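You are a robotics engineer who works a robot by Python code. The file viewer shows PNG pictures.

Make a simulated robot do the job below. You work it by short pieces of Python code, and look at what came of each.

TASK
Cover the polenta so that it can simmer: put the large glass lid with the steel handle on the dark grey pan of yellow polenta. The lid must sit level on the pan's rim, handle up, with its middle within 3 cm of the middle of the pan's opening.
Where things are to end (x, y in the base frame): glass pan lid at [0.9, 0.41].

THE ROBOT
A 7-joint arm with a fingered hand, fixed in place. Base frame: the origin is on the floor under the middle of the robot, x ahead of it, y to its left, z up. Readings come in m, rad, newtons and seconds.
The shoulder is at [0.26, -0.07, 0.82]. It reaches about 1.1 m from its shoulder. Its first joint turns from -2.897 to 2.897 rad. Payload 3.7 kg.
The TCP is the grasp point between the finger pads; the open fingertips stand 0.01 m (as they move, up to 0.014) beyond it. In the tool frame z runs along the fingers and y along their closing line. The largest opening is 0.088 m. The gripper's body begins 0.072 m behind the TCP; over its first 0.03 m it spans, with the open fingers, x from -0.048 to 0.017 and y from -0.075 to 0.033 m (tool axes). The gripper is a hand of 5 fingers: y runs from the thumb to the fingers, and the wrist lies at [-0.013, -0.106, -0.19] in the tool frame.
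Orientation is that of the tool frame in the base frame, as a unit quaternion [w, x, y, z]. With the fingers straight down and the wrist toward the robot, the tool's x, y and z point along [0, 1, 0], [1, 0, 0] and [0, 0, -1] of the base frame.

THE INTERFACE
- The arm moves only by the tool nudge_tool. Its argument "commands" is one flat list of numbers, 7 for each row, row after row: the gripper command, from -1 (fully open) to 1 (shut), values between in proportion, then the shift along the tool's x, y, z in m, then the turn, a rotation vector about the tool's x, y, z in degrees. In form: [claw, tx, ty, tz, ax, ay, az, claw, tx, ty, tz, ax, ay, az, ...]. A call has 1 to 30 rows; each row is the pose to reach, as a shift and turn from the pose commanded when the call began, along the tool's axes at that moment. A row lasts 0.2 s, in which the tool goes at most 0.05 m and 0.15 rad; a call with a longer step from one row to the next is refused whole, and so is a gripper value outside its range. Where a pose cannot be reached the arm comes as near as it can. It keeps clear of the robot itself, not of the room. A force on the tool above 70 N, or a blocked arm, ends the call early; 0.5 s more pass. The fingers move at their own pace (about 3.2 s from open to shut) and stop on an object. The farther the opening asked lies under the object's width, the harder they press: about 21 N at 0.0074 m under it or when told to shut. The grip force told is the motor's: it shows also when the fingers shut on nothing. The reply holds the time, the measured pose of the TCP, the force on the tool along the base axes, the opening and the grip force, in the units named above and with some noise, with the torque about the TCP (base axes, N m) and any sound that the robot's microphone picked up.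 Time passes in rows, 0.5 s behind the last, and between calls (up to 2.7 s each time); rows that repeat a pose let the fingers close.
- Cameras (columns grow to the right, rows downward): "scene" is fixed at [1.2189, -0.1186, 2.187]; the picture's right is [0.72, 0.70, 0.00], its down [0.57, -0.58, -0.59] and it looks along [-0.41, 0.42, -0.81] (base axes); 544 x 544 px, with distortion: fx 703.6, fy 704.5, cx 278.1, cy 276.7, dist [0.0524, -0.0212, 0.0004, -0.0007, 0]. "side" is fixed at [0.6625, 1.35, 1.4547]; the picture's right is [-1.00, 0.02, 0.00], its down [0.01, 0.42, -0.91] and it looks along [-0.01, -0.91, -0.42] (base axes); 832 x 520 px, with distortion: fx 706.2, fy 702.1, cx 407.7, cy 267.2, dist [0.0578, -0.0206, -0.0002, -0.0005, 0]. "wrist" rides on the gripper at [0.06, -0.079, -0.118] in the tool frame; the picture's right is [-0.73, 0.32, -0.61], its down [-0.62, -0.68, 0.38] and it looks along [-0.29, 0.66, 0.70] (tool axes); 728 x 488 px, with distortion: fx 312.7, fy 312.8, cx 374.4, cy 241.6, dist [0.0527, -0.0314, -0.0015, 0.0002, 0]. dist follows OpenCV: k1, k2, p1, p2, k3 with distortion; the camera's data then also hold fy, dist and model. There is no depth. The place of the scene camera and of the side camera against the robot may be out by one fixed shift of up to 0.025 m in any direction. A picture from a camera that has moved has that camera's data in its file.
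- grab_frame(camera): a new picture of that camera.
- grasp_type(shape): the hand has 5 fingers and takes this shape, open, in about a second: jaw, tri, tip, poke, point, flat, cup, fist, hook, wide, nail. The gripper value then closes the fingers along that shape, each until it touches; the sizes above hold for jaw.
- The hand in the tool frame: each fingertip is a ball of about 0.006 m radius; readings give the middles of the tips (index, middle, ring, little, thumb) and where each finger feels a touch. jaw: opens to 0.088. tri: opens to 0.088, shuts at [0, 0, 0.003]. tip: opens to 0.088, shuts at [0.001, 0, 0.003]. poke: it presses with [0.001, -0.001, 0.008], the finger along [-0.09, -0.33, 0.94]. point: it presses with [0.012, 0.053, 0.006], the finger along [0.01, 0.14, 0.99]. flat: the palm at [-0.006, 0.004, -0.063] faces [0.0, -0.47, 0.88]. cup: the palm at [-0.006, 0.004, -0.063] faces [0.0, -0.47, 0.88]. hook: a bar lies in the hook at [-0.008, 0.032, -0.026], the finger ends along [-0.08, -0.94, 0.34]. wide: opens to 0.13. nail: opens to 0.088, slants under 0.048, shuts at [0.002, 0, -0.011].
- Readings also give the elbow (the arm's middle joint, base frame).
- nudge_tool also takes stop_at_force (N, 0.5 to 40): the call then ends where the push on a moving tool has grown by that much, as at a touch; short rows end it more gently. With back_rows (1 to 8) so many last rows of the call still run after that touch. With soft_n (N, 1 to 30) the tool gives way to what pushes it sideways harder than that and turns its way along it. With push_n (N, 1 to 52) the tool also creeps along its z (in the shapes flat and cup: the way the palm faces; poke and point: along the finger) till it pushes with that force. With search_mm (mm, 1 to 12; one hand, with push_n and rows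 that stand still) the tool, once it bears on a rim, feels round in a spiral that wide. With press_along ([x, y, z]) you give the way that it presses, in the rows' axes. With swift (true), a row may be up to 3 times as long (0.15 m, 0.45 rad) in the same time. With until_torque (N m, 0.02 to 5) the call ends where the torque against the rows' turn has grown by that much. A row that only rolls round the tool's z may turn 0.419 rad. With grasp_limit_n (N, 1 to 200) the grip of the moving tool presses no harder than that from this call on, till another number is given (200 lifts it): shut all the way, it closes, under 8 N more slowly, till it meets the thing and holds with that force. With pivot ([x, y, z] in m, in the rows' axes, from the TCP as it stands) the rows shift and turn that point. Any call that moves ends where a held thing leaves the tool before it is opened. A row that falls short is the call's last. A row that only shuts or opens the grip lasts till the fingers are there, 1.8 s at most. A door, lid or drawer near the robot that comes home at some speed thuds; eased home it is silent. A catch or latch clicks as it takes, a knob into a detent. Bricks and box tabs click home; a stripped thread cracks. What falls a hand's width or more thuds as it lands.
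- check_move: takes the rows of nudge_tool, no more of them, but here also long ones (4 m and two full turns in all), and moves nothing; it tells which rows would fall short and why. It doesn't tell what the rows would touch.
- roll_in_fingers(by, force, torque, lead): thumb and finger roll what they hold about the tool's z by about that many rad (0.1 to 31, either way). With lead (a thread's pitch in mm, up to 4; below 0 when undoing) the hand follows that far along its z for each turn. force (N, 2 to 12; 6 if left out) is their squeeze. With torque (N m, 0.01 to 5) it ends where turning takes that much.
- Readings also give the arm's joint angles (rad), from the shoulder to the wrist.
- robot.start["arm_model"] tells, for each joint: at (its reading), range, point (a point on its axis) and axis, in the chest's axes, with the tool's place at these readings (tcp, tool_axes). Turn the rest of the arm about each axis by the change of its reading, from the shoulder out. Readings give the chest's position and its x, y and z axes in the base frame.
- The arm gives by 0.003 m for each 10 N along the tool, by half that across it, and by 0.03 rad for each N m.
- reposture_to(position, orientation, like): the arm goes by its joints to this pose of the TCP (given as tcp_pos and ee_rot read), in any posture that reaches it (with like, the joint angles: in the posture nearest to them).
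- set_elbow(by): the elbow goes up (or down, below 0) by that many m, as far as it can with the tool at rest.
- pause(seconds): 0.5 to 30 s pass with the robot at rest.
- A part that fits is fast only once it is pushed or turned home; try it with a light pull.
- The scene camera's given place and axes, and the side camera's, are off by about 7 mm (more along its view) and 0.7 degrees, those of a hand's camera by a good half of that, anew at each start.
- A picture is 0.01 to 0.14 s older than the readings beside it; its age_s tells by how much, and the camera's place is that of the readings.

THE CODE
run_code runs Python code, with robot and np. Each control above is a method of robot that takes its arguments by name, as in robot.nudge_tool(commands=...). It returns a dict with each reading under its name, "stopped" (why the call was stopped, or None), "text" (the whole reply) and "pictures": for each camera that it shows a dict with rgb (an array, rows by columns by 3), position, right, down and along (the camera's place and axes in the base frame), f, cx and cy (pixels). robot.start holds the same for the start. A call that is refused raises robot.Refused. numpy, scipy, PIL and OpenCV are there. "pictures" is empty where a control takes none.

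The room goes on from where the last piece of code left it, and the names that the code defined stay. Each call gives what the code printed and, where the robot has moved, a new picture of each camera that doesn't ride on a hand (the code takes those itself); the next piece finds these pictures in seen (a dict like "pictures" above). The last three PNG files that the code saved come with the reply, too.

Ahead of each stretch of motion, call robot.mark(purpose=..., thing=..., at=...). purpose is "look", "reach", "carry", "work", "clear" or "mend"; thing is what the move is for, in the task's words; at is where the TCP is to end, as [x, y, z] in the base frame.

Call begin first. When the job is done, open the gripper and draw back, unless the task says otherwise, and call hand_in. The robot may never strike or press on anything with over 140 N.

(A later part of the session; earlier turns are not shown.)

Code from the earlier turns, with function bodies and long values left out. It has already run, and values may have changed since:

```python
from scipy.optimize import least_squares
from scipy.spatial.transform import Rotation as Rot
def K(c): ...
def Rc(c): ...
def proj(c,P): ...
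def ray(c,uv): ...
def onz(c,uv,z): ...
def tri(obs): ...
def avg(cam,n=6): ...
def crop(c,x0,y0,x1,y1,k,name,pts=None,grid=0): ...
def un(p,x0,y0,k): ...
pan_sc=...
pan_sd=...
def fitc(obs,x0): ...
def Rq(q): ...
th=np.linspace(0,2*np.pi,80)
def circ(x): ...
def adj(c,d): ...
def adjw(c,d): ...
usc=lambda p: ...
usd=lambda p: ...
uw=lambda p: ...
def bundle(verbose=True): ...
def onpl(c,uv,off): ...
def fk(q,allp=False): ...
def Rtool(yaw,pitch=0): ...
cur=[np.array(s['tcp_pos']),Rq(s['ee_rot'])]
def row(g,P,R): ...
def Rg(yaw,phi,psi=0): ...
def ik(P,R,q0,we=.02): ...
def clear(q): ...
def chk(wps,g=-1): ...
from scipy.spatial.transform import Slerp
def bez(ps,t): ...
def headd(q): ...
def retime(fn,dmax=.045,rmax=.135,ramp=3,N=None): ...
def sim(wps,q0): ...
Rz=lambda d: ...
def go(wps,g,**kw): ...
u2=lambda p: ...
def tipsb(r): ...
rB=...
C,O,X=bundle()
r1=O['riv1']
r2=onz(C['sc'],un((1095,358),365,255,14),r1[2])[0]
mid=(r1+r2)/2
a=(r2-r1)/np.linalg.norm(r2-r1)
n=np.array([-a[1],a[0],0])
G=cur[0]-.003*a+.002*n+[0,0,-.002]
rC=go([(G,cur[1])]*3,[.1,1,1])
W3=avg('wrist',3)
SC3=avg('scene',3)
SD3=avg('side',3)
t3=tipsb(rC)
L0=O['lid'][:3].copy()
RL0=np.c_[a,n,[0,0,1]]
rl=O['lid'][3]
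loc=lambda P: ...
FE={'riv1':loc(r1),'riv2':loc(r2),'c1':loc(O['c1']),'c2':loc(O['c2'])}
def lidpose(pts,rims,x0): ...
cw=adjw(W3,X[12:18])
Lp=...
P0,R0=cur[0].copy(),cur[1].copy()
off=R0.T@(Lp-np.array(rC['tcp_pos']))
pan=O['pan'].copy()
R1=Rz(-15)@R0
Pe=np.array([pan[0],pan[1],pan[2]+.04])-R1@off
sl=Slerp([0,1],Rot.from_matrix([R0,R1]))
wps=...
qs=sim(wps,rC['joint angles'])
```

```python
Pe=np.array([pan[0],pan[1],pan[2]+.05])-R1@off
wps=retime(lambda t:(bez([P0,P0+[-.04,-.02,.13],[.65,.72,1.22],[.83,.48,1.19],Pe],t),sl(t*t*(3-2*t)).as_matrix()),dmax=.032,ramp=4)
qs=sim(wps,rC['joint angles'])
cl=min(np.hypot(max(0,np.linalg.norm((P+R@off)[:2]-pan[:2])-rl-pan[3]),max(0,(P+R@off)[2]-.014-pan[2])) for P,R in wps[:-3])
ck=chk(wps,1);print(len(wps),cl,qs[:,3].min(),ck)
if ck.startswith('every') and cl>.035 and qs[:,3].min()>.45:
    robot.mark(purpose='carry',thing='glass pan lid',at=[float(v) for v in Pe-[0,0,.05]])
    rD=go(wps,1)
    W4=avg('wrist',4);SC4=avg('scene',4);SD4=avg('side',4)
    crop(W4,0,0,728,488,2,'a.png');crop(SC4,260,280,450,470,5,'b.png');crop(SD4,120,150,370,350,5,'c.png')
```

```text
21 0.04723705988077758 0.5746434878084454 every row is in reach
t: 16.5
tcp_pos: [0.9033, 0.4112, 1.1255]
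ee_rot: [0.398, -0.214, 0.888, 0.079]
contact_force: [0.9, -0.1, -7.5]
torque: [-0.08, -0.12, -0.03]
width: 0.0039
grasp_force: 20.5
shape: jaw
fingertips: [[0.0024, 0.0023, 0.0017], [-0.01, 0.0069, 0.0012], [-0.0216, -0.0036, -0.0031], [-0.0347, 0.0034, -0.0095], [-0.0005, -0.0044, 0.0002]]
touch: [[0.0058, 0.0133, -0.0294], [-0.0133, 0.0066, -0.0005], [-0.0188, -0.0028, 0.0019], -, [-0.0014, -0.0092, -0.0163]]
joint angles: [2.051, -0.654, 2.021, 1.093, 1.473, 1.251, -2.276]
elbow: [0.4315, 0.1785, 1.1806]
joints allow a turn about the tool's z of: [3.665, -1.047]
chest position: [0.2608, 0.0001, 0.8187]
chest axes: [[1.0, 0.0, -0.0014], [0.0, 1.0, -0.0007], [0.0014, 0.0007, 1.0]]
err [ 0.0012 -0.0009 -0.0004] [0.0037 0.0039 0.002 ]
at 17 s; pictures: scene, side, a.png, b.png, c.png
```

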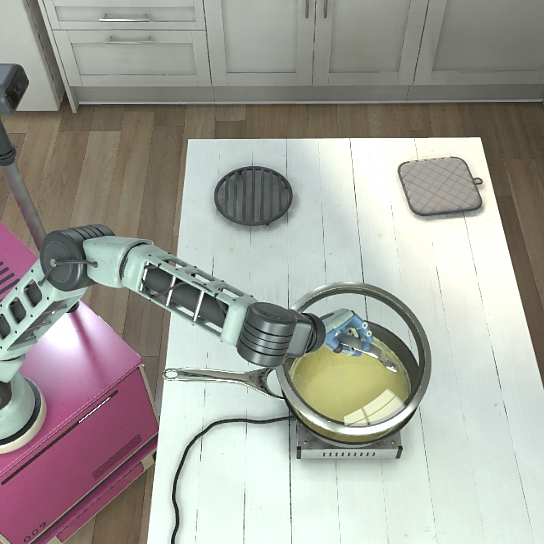

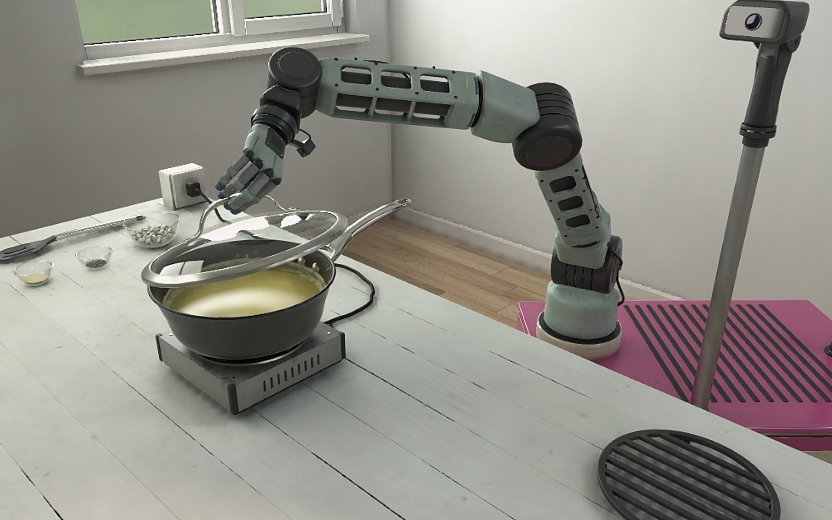

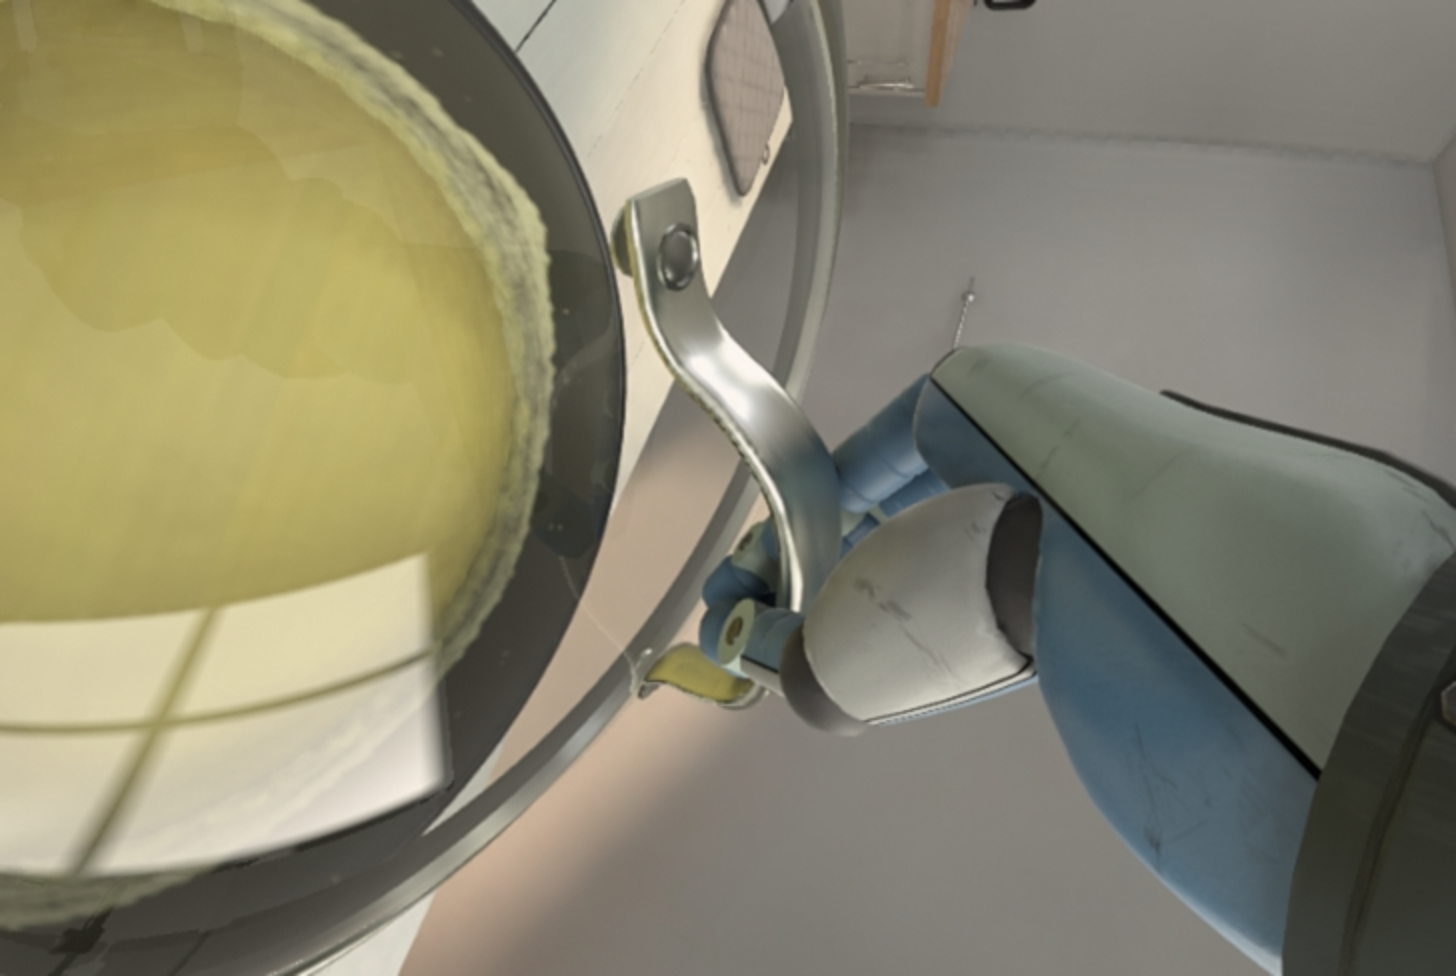

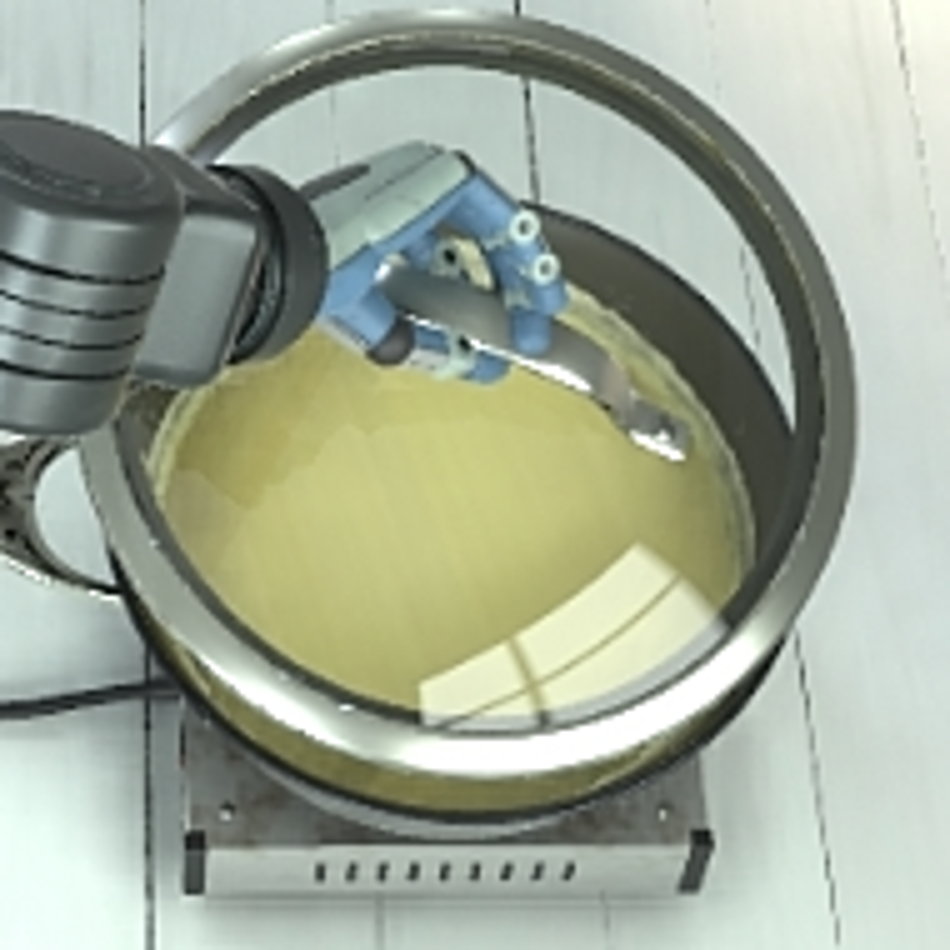

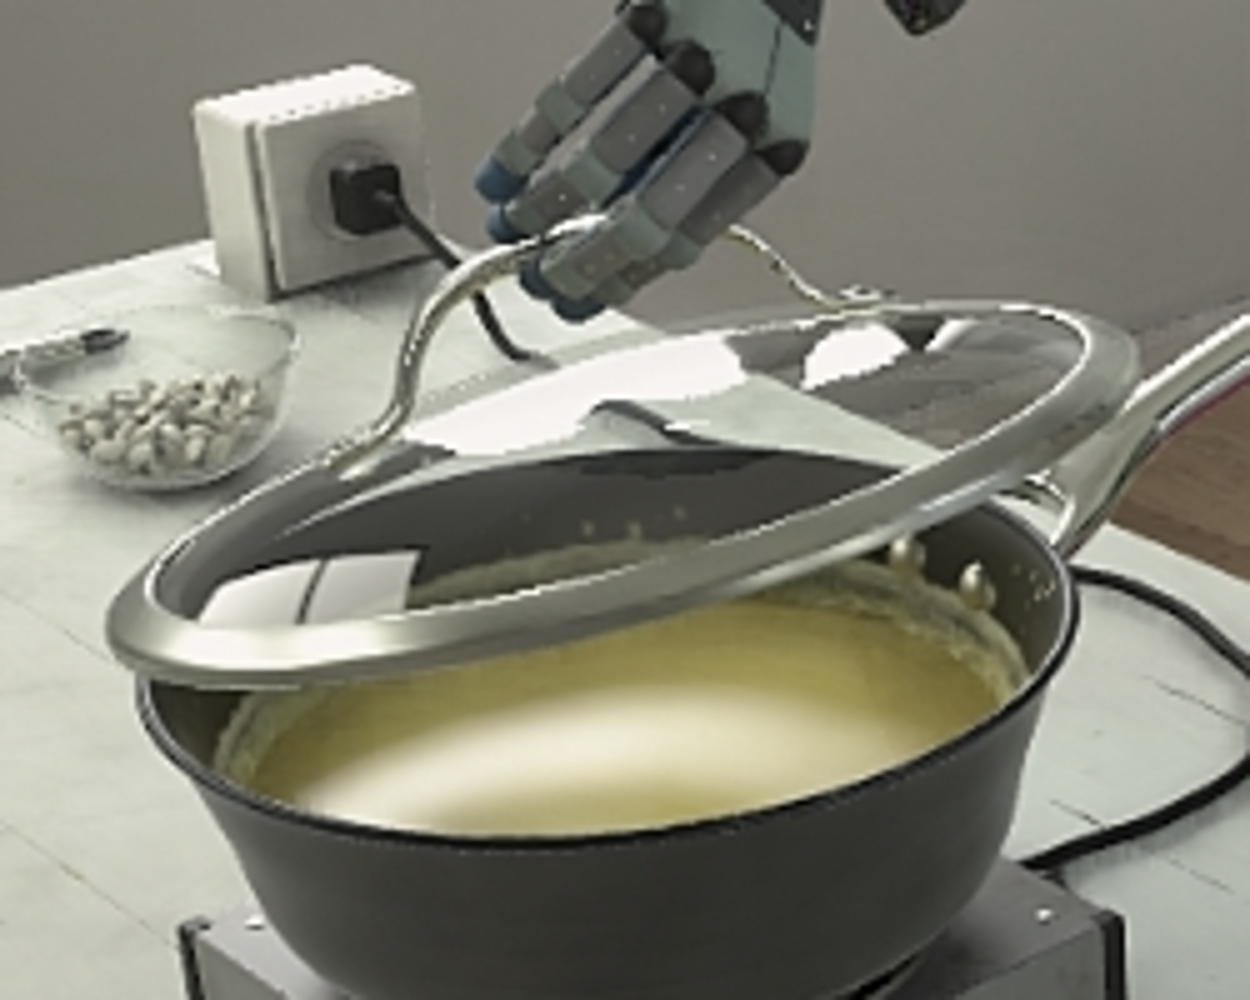

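```python
cw=adjw(W4,X[12:18])
rs=un([(145,140),(260,45),(430,8),(600,45),(740,140),(830,280),(860,420),(835,570),(770,665),(650,748),(480,782),(330,750),(200,670),(115,560),(82,450)],260,280,5)
rd=un([(105,630),(140,568),(1020,300),(1100,317),(1140,365),(1110,420),(1000,495),(850,560),(650,625),(450,670),(280,688),(150,675)],120,150,5)
Lp,LR=lidpose([(cw,'riv1',u2((680,257))),(cw,'c1',u2((686,178))),(cw,'c2',u2((632,200))),(C['sc'],'riv2',un((662,437),260,280,5)),(C['sd'],'riv1',un((858,293),120,150,5))],[(C['sc'],rs),(C['sd'],rd)],pan[:3]+[0,0,.05])
def ring(Lp,LR,r=None,dz=0): r=r or rl;return Lp+np.c_[r*np.cos(th),r*np.sin(th),dz+0*th]@LR.T
crop(W4,0,0,728,488,2,'a.png',np.r_[proj(cw,[p for p in np.r_[ring(Lp,LR),circ(pan)] if (p-cw['position'])@cw['along']>.1])])
crop(SC4,260,280,450,470,5,'b.png',proj(C['sc'],np.r_[ring(Lp,LR),circ(pan)]));crop(SD4,120,150,370,350,5,'c.png',proj(C['sd'],np.r_[ring(Lp,LR),circ(pan)]))
print(ring(Lp,LR)[:,2].min(),pan)
```

```text
cost 12.1 centre [0.8863 0.4227 1.0701] normal [ 0.208 -0.094  0.973] tilt 13.2 yaw 24.3
1.0368803696626088 [0.89727362 0.41116914 1.01683424 0.13317997]
at 17 s; pictures: a.png, b.png, c.png
```

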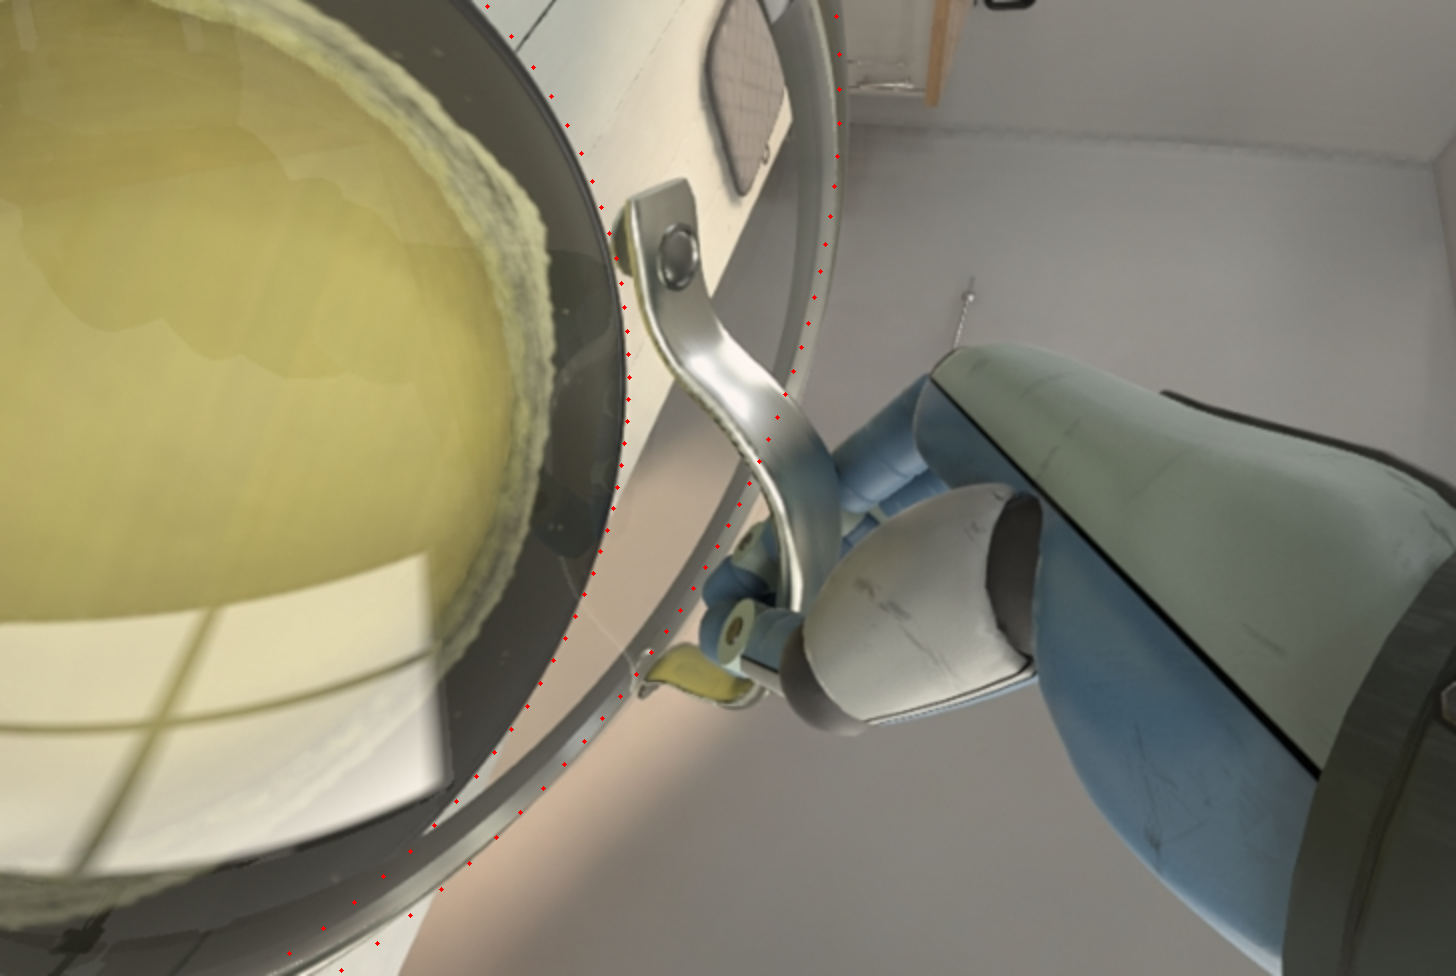

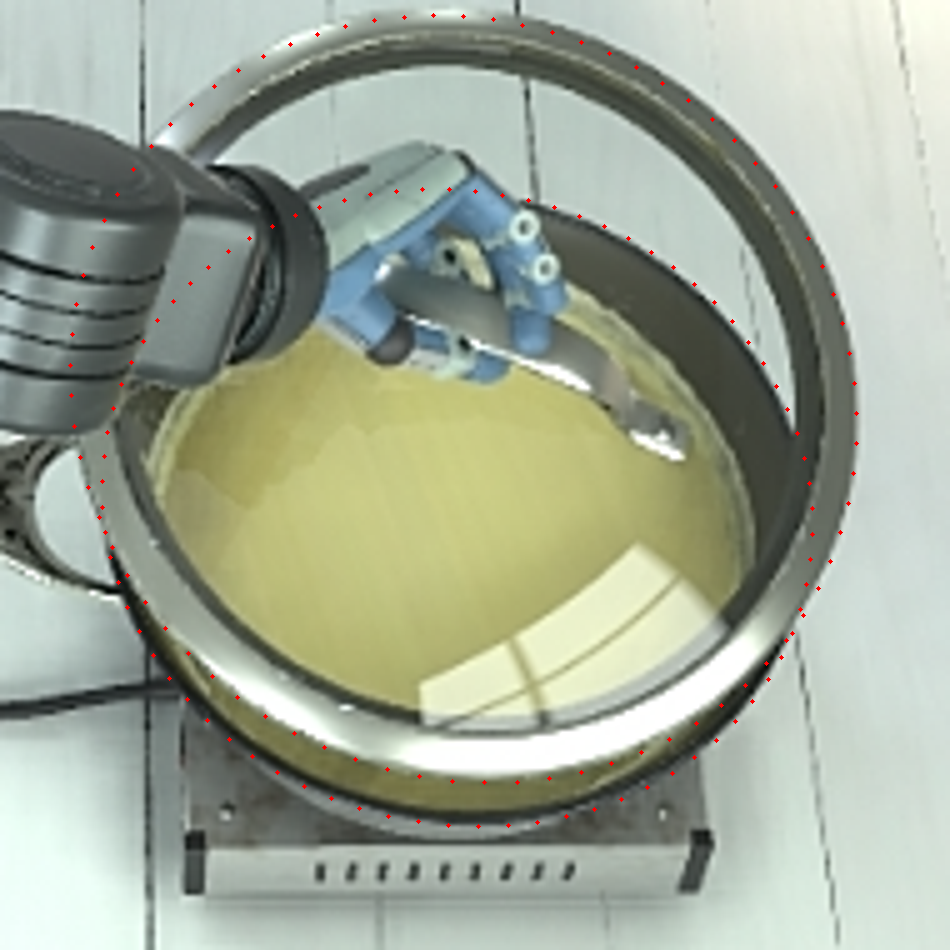

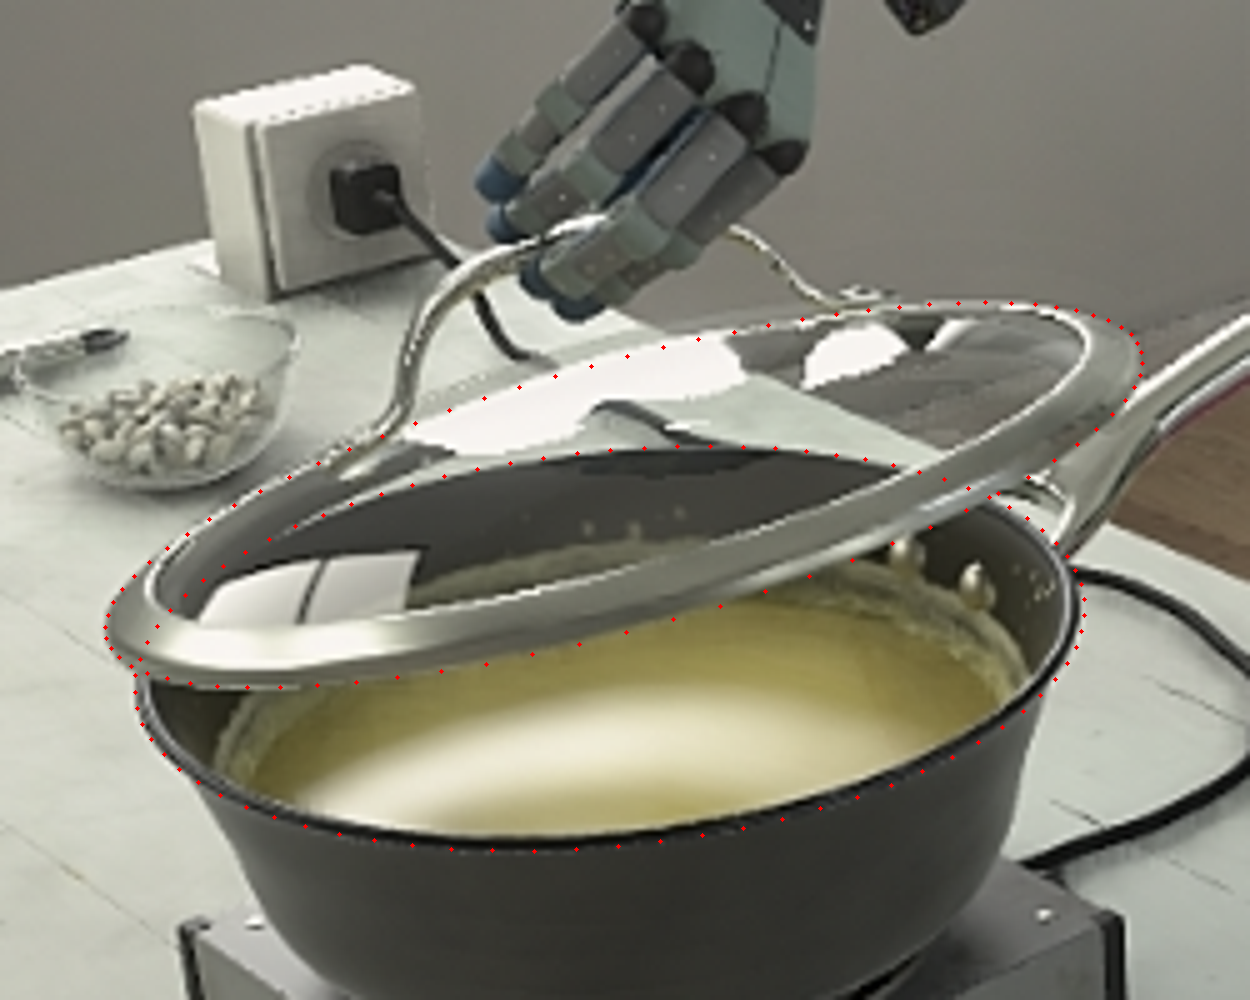

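```python
def level_path(Lp,LR,target,dmax=.008,rmax=.05):
    v=np.cross(LR[:,2],[0,0,1]);v=v/np.linalg.norm(v)*np.arccos(LR[2,2])
    P0,R0=cur[0].copy(),cur[1].copy()
    def fn(t):
        u=1-(1-t)**1.5;D=Rot.from_rotvec(v*u).as_matrix();L=Lp+(target-Lp)*[u,u,t**1.3]
        return L+D@(P0-Lp),D@R0
    return retime(fn,dmax=dmax,rmax=rmax,ramp=2)
cur[0]=np.array(rD['tcp_pos']);cur[1]=Rq(rD['ee_rot'])
wps=level_path(Lp,LR,np.array([.8973,.4108,pan[2]+.026]))
qs=sim(wps,rD['joint angles']);ck=chk(wps,1);print(len(wps),wps[-1][0],clear(qs[-1]),wps[-1][0]+wps[-1][1]@[.06,-.079,-.118],ck)
if ck.startswith('every'):
    robot.mark(purpose='carry',thing='glass pan lid',at=[float(v) for v in wps[-1][0]-[0,0,.025]])
    rE=go(wps,1)
    W5=avg('wrist',4);SC5=avg('scene',4);SD5=avg('side',4)
    crop(W5,0,0,728,488,2,'a.png');crop(SC5,260,280,450,470,5,'b.png');crop(SD5,120,150,370,350,5,'c.png')
```

```text
7 [0.90224567 0.40476362 1.10133742] 0.18189679513074242 [0.81509413 0.28150831 1.13260622] every row is in reach
t: 18.3
tcp_pos: [0.9002, 0.4061, 1.1009]
ee_rot: [0.478, -0.239, 0.845, 0.014]
contact_force: [-0.2, -0.1, -7.5]
torque: [-0.04, -0.03, 0.0]
width: 0.0037
grasp_force: 20.9
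shape: jaw
fingertips: [[0.0052, 0.0027, 0.002], [-0.0083, 0.0065, 0.0027], [-0.022, -0.0039, -0.0017], [-0.0347, 0.0034, -0.0095], [0.0, -0.0042, 0.0012]]
touch: [[0.0066, 0.0127, -0.0288], [-0.0114, 0.006, -0.0004], [-0.0181, -0.0011, 0.0012], -, [-0.0012, -0.0081, -0.017]]
joint angles: [1.909, -0.627, 1.953, 1.267, 1.442, 1.079, -2.532]
elbow: [0.3926, 0.1885, 1.1872]
joints allow a turn about the tool's z of: [4.014, -1.396]
chest position: [0.2608, 0.0001, 0.8187]
chest axes: [[1.0, 0.0, -0.0013], [0.0, 1.0, -0.0008], [0.0013, 0.0008, 1.0]]
err [-0.002   0.0013 -0.0004] [ 0.0006  0.0016 -0.0016]
at 18 s; pictures: scene, side, a.png, b.png, c.png
```

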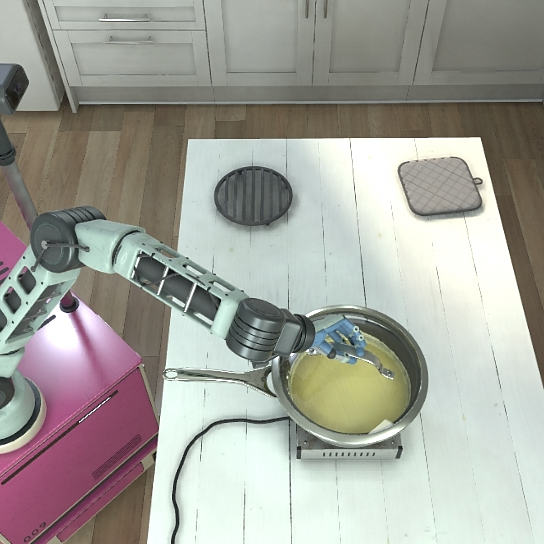

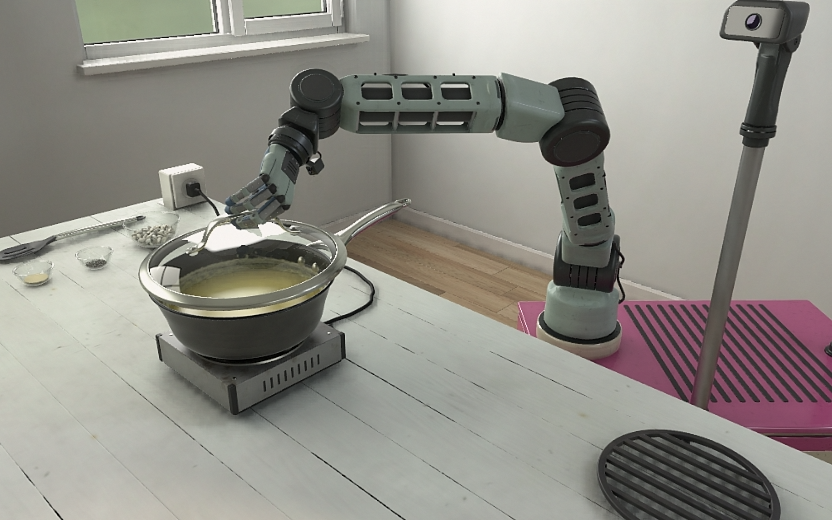

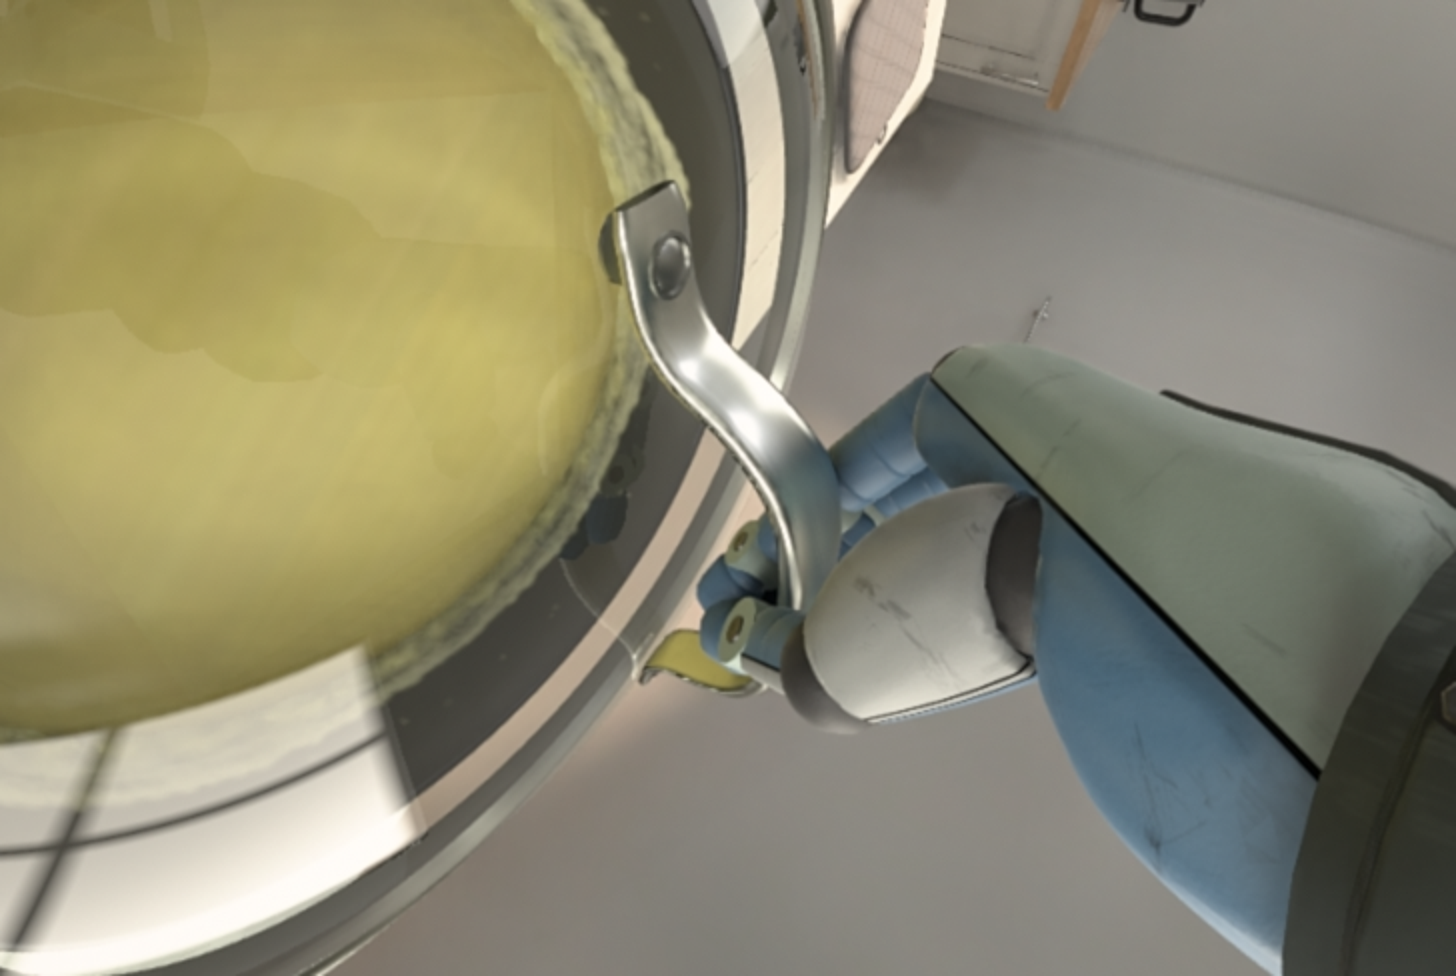

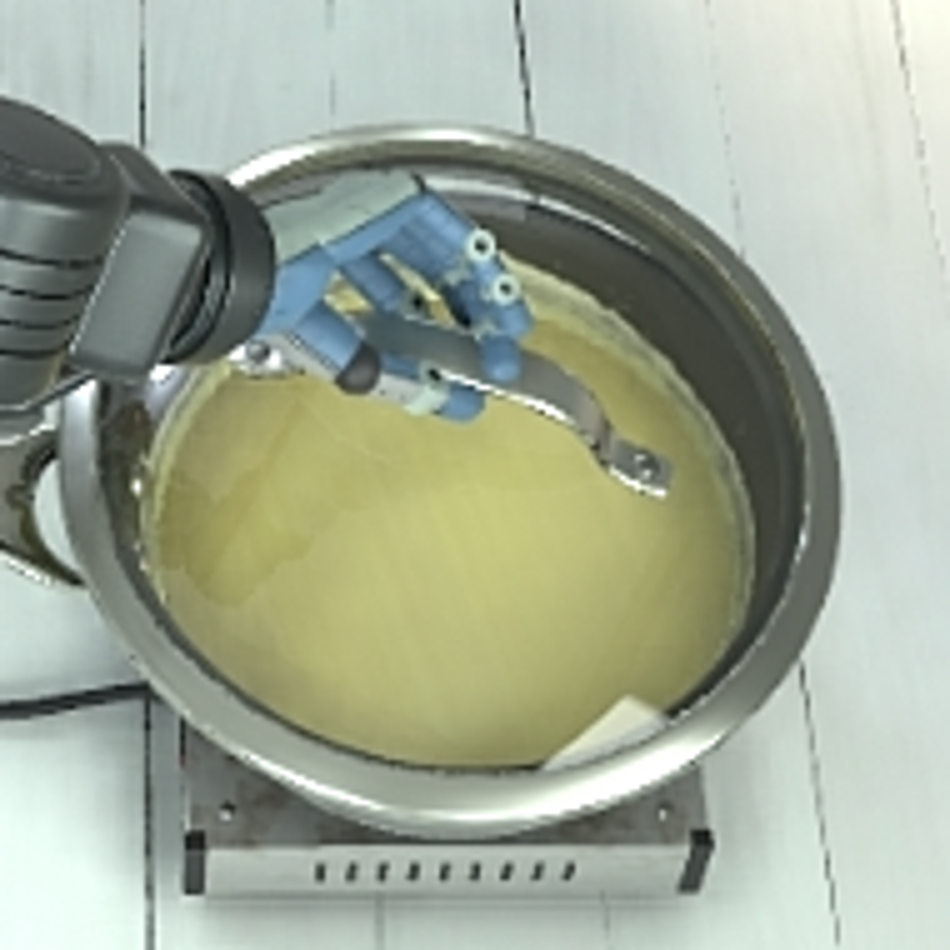

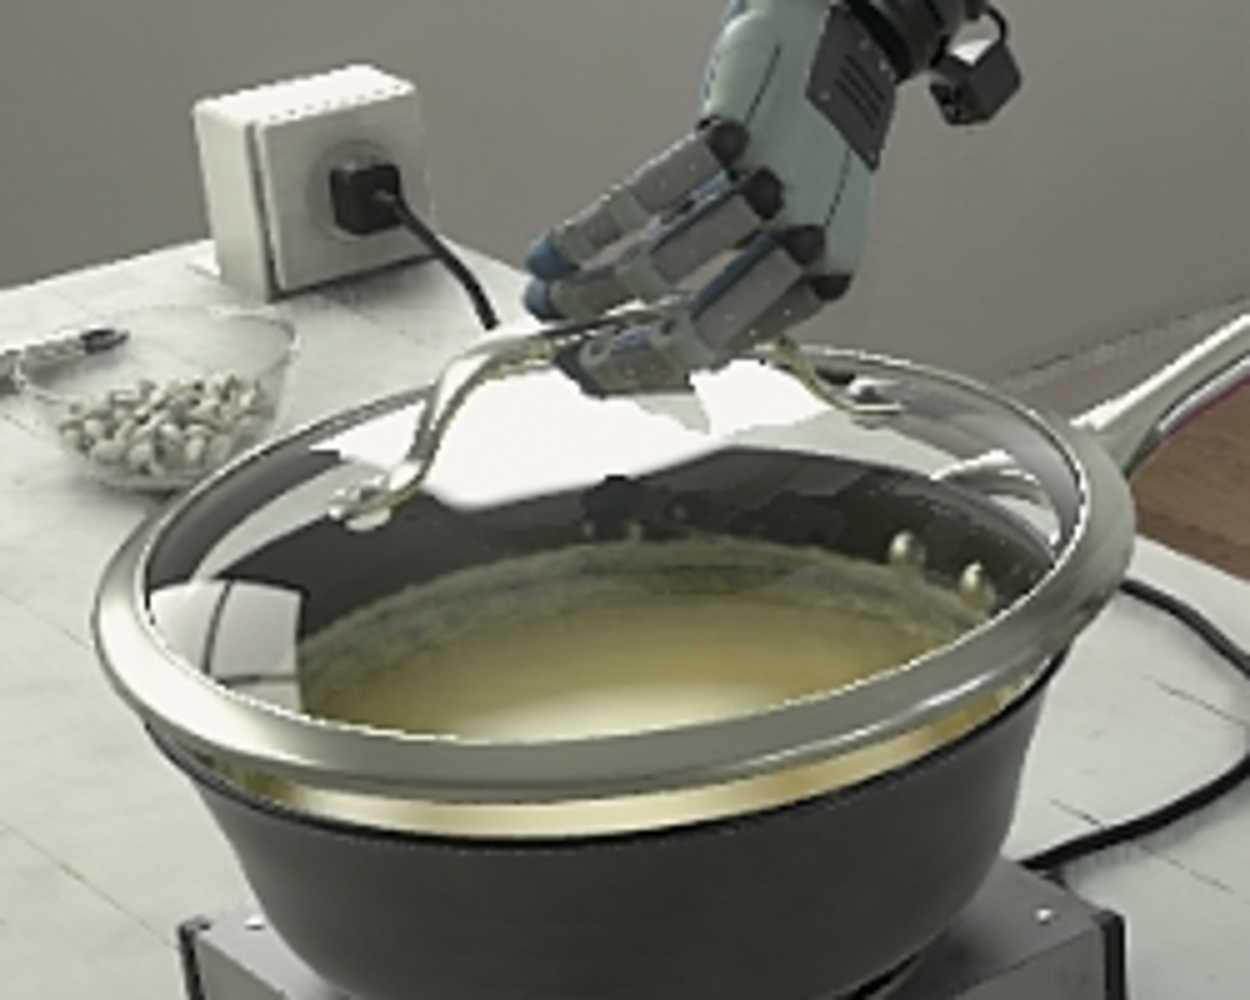

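```python
cw=adjw(W5,X[12:18])
u5c=lambda p:un(p,260,280,5);u5d=lambda p:un(p,120,150,5)
rs=u5c([(230,178),(330,135),(430,122),(570,145),(700,215),(800,335),(843,490),(815,625),(730,740),(610,812),(470,838),(330,815),(200,742),(100,615),(58,470)])
rd=u5d([(93,620),(125,545),(200,482),(300,428),(830,345),(950,370),(1060,415),(1118,470),(1137,530),(1100,610),(1000,690),(850,755),(650,795),(480,802),(300,785),(180,742),(115,685)])
Lp,LR=lidpose([(cw,'riv1',u2((671,266))),(cw,'c1',u2((672,181))),(cw,'c2',u2((616,210))),(C['sc'],'riv2',u5c((647,465))),(C['sc'],'riv1',u5c((260,351))),(C['sd'],'riv1',u5d((865,390))),(C['sd'],'riv2',u5d((350,497)))],[(C['sc'],rs),(C['sd'],rd)],pan[:3]+[0,0,.03])
print('rim only');lidpose([],[(C['sc'],rs),(C['sd'],rd)],pan[:3]+[0,0,.03])
q1=tri([(C['sc'],u5c((260,351))),(C['sd'],u5d((865,390)))]);q2=tri([(C['sc'],u5c((647,465))),(C['sd'],u5d((350,497)))]);print(q1,q2,(q1[0]+q2[0])/2)
cw4=adjw(W4,X[12:18])
pw4=u2([(473,2),(520,62),(570,150),(605,240),(625,380),(615,500),(580,605),(520,712),(470,780)])
pw5=u2([(695,2),(728,80),(746,200),(738,320),(700,445),(640,560),(550,675),(440,778)])
print(fitc([(C['sc'],pan_sc),(C['sd'],pan_sd)],pan)[0],fitc([(C['sc'],pan_sc),(C['sd'],pan_sd),(cw4,pw4),(cw,pw5)],pan))
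print(FE)
```

```text
cost 38.2 centre [0.8935 0.4096 1.0416] normal [0.017 0.032 0.999] tilt 2.1 yaw 27.0
rim only
cost 18.7 centre [0.8934 0.4092 1.0415] normal [0.02  0.033 0.999] tilt 2.2 yaw 51.6
(array([0.82723528, 0.37623417, 1.07675899]), [array([0.4, 0.2]), array([ 0.5, -0.2])]) (array([0.95826954, 0.4422995 , 1.0720811 ]), [array([1.1, 0.5]), array([ 1.7, -0.3])]) [0.89275241 0.40926684 1.07442004]
[0.8974 0.4111 1.0168 0.1327] (array([0.8981, 0.4104, 1.0162, 0.1323]), array([ 0.6,  2.1,  2.1,  1.3,  2. ,  0.4,  0.1,  0.3, -2.3, -1.4, -0.4,
        0.1,  0.2,  0.3, -0.2,  2.5,  3. , -1.6,  0.9,  0.5, -1.3,  1.5,
        1.8, -0.3, -0.1, -0.5, -1.5, -1. , -0.5,  3.1,  2.2, -0.2, -0.6,
       -5. , -3.2, -1.8,  0.8,  0.6, -0. , -2.2, -2. ]))
{'riv1': array([-0.07588992, -0.00170964,  0.03109199]), 'riv2': array([ 0.06995185, -0.00170964,  0.03109199]), 'c1': array([-0.08532771,  0.00437816,  0.02744574]), 'c2': array([-0.08581566, -0.00851378,  0.02822387])}
at 18 s; pictures: none, as the robot has not moved
```

```python
cur[0]=np.array(rE['tcp_pos']);cur[1]=Rq(rE['ee_rot'])
wps=level_path(Lp,LR,np.array([.898,.4108,Lp[2]-.004]),dmax=.004,rmax=.02)
Pl,Rl=wps[-1]
wps+=[(Pl-[0,0,.003*k],Rl) for k in range(1,11)]
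robot.mark(purpose='carry',thing='glass pan lid',at=[float(v) for v in Pl-[0,0,.02]])
rF=go(wps,1,stop_at_force=6)
W6=avg('wrist',4);SC6=avg('scene',4);SD6=avg('side',4)
crop(W6,0,0,728,488,2,'a.png');crop(SC6,260,280,450,470,5,'b.png');crop(SD6,120,150,370,350,5,'c.png')
```

```text
t: 21.4
tcp_pos: [0.9038, 0.4031, 1.0764]
ee_rot: [0.49, -0.233, 0.84, 0.022]
contact_force: [-0.8, 1.4, -6.1]
torque: [-0.14, -0.12, 0.0]
width: 0.0025
grasp_force: 21.3
shape: jaw
fingertips: [[0.0046, 0.0021, 0.0029], [-0.0089, 0.0063, 0.0017], [-0.022, -0.0039, -0.0017], [-0.036, 0.0022, -0.0101], [0.0013, -0.0039, 0.0001]]
touch: [[0.0064, 0.0119, -0.031], [-0.0127, 0.0083, -0.0009], [-0.0188, -0.0022, 0.0033], -, [-0.0014, -0.0082, -0.0175]]
joint angles: [1.909, -0.616, 1.995, 1.346, 1.492, 1.018, -2.634]
elbow: [0.3911, 0.1863, 1.1932]
joints allow a turn about the tool's z of: [1.396, -1.396]
chest position: [0.2607, 0.0001, 0.8187]
chest axes: [[1.0, 0.0, -0.0013], [0.0, 1.0, -0.0007], [0.0013, 0.0007, 1.0]]
stopped in row 13: the force on the tool changed by as much as was asked; the commanded pose now lies on the row's line, as far along as the tool got
err [ 0.0001 -0.0023  0.0095] [-0.007  -0.0043 -0.0006]
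at 21 s; pictures: scene, side, a.png, b.png, c.png
```

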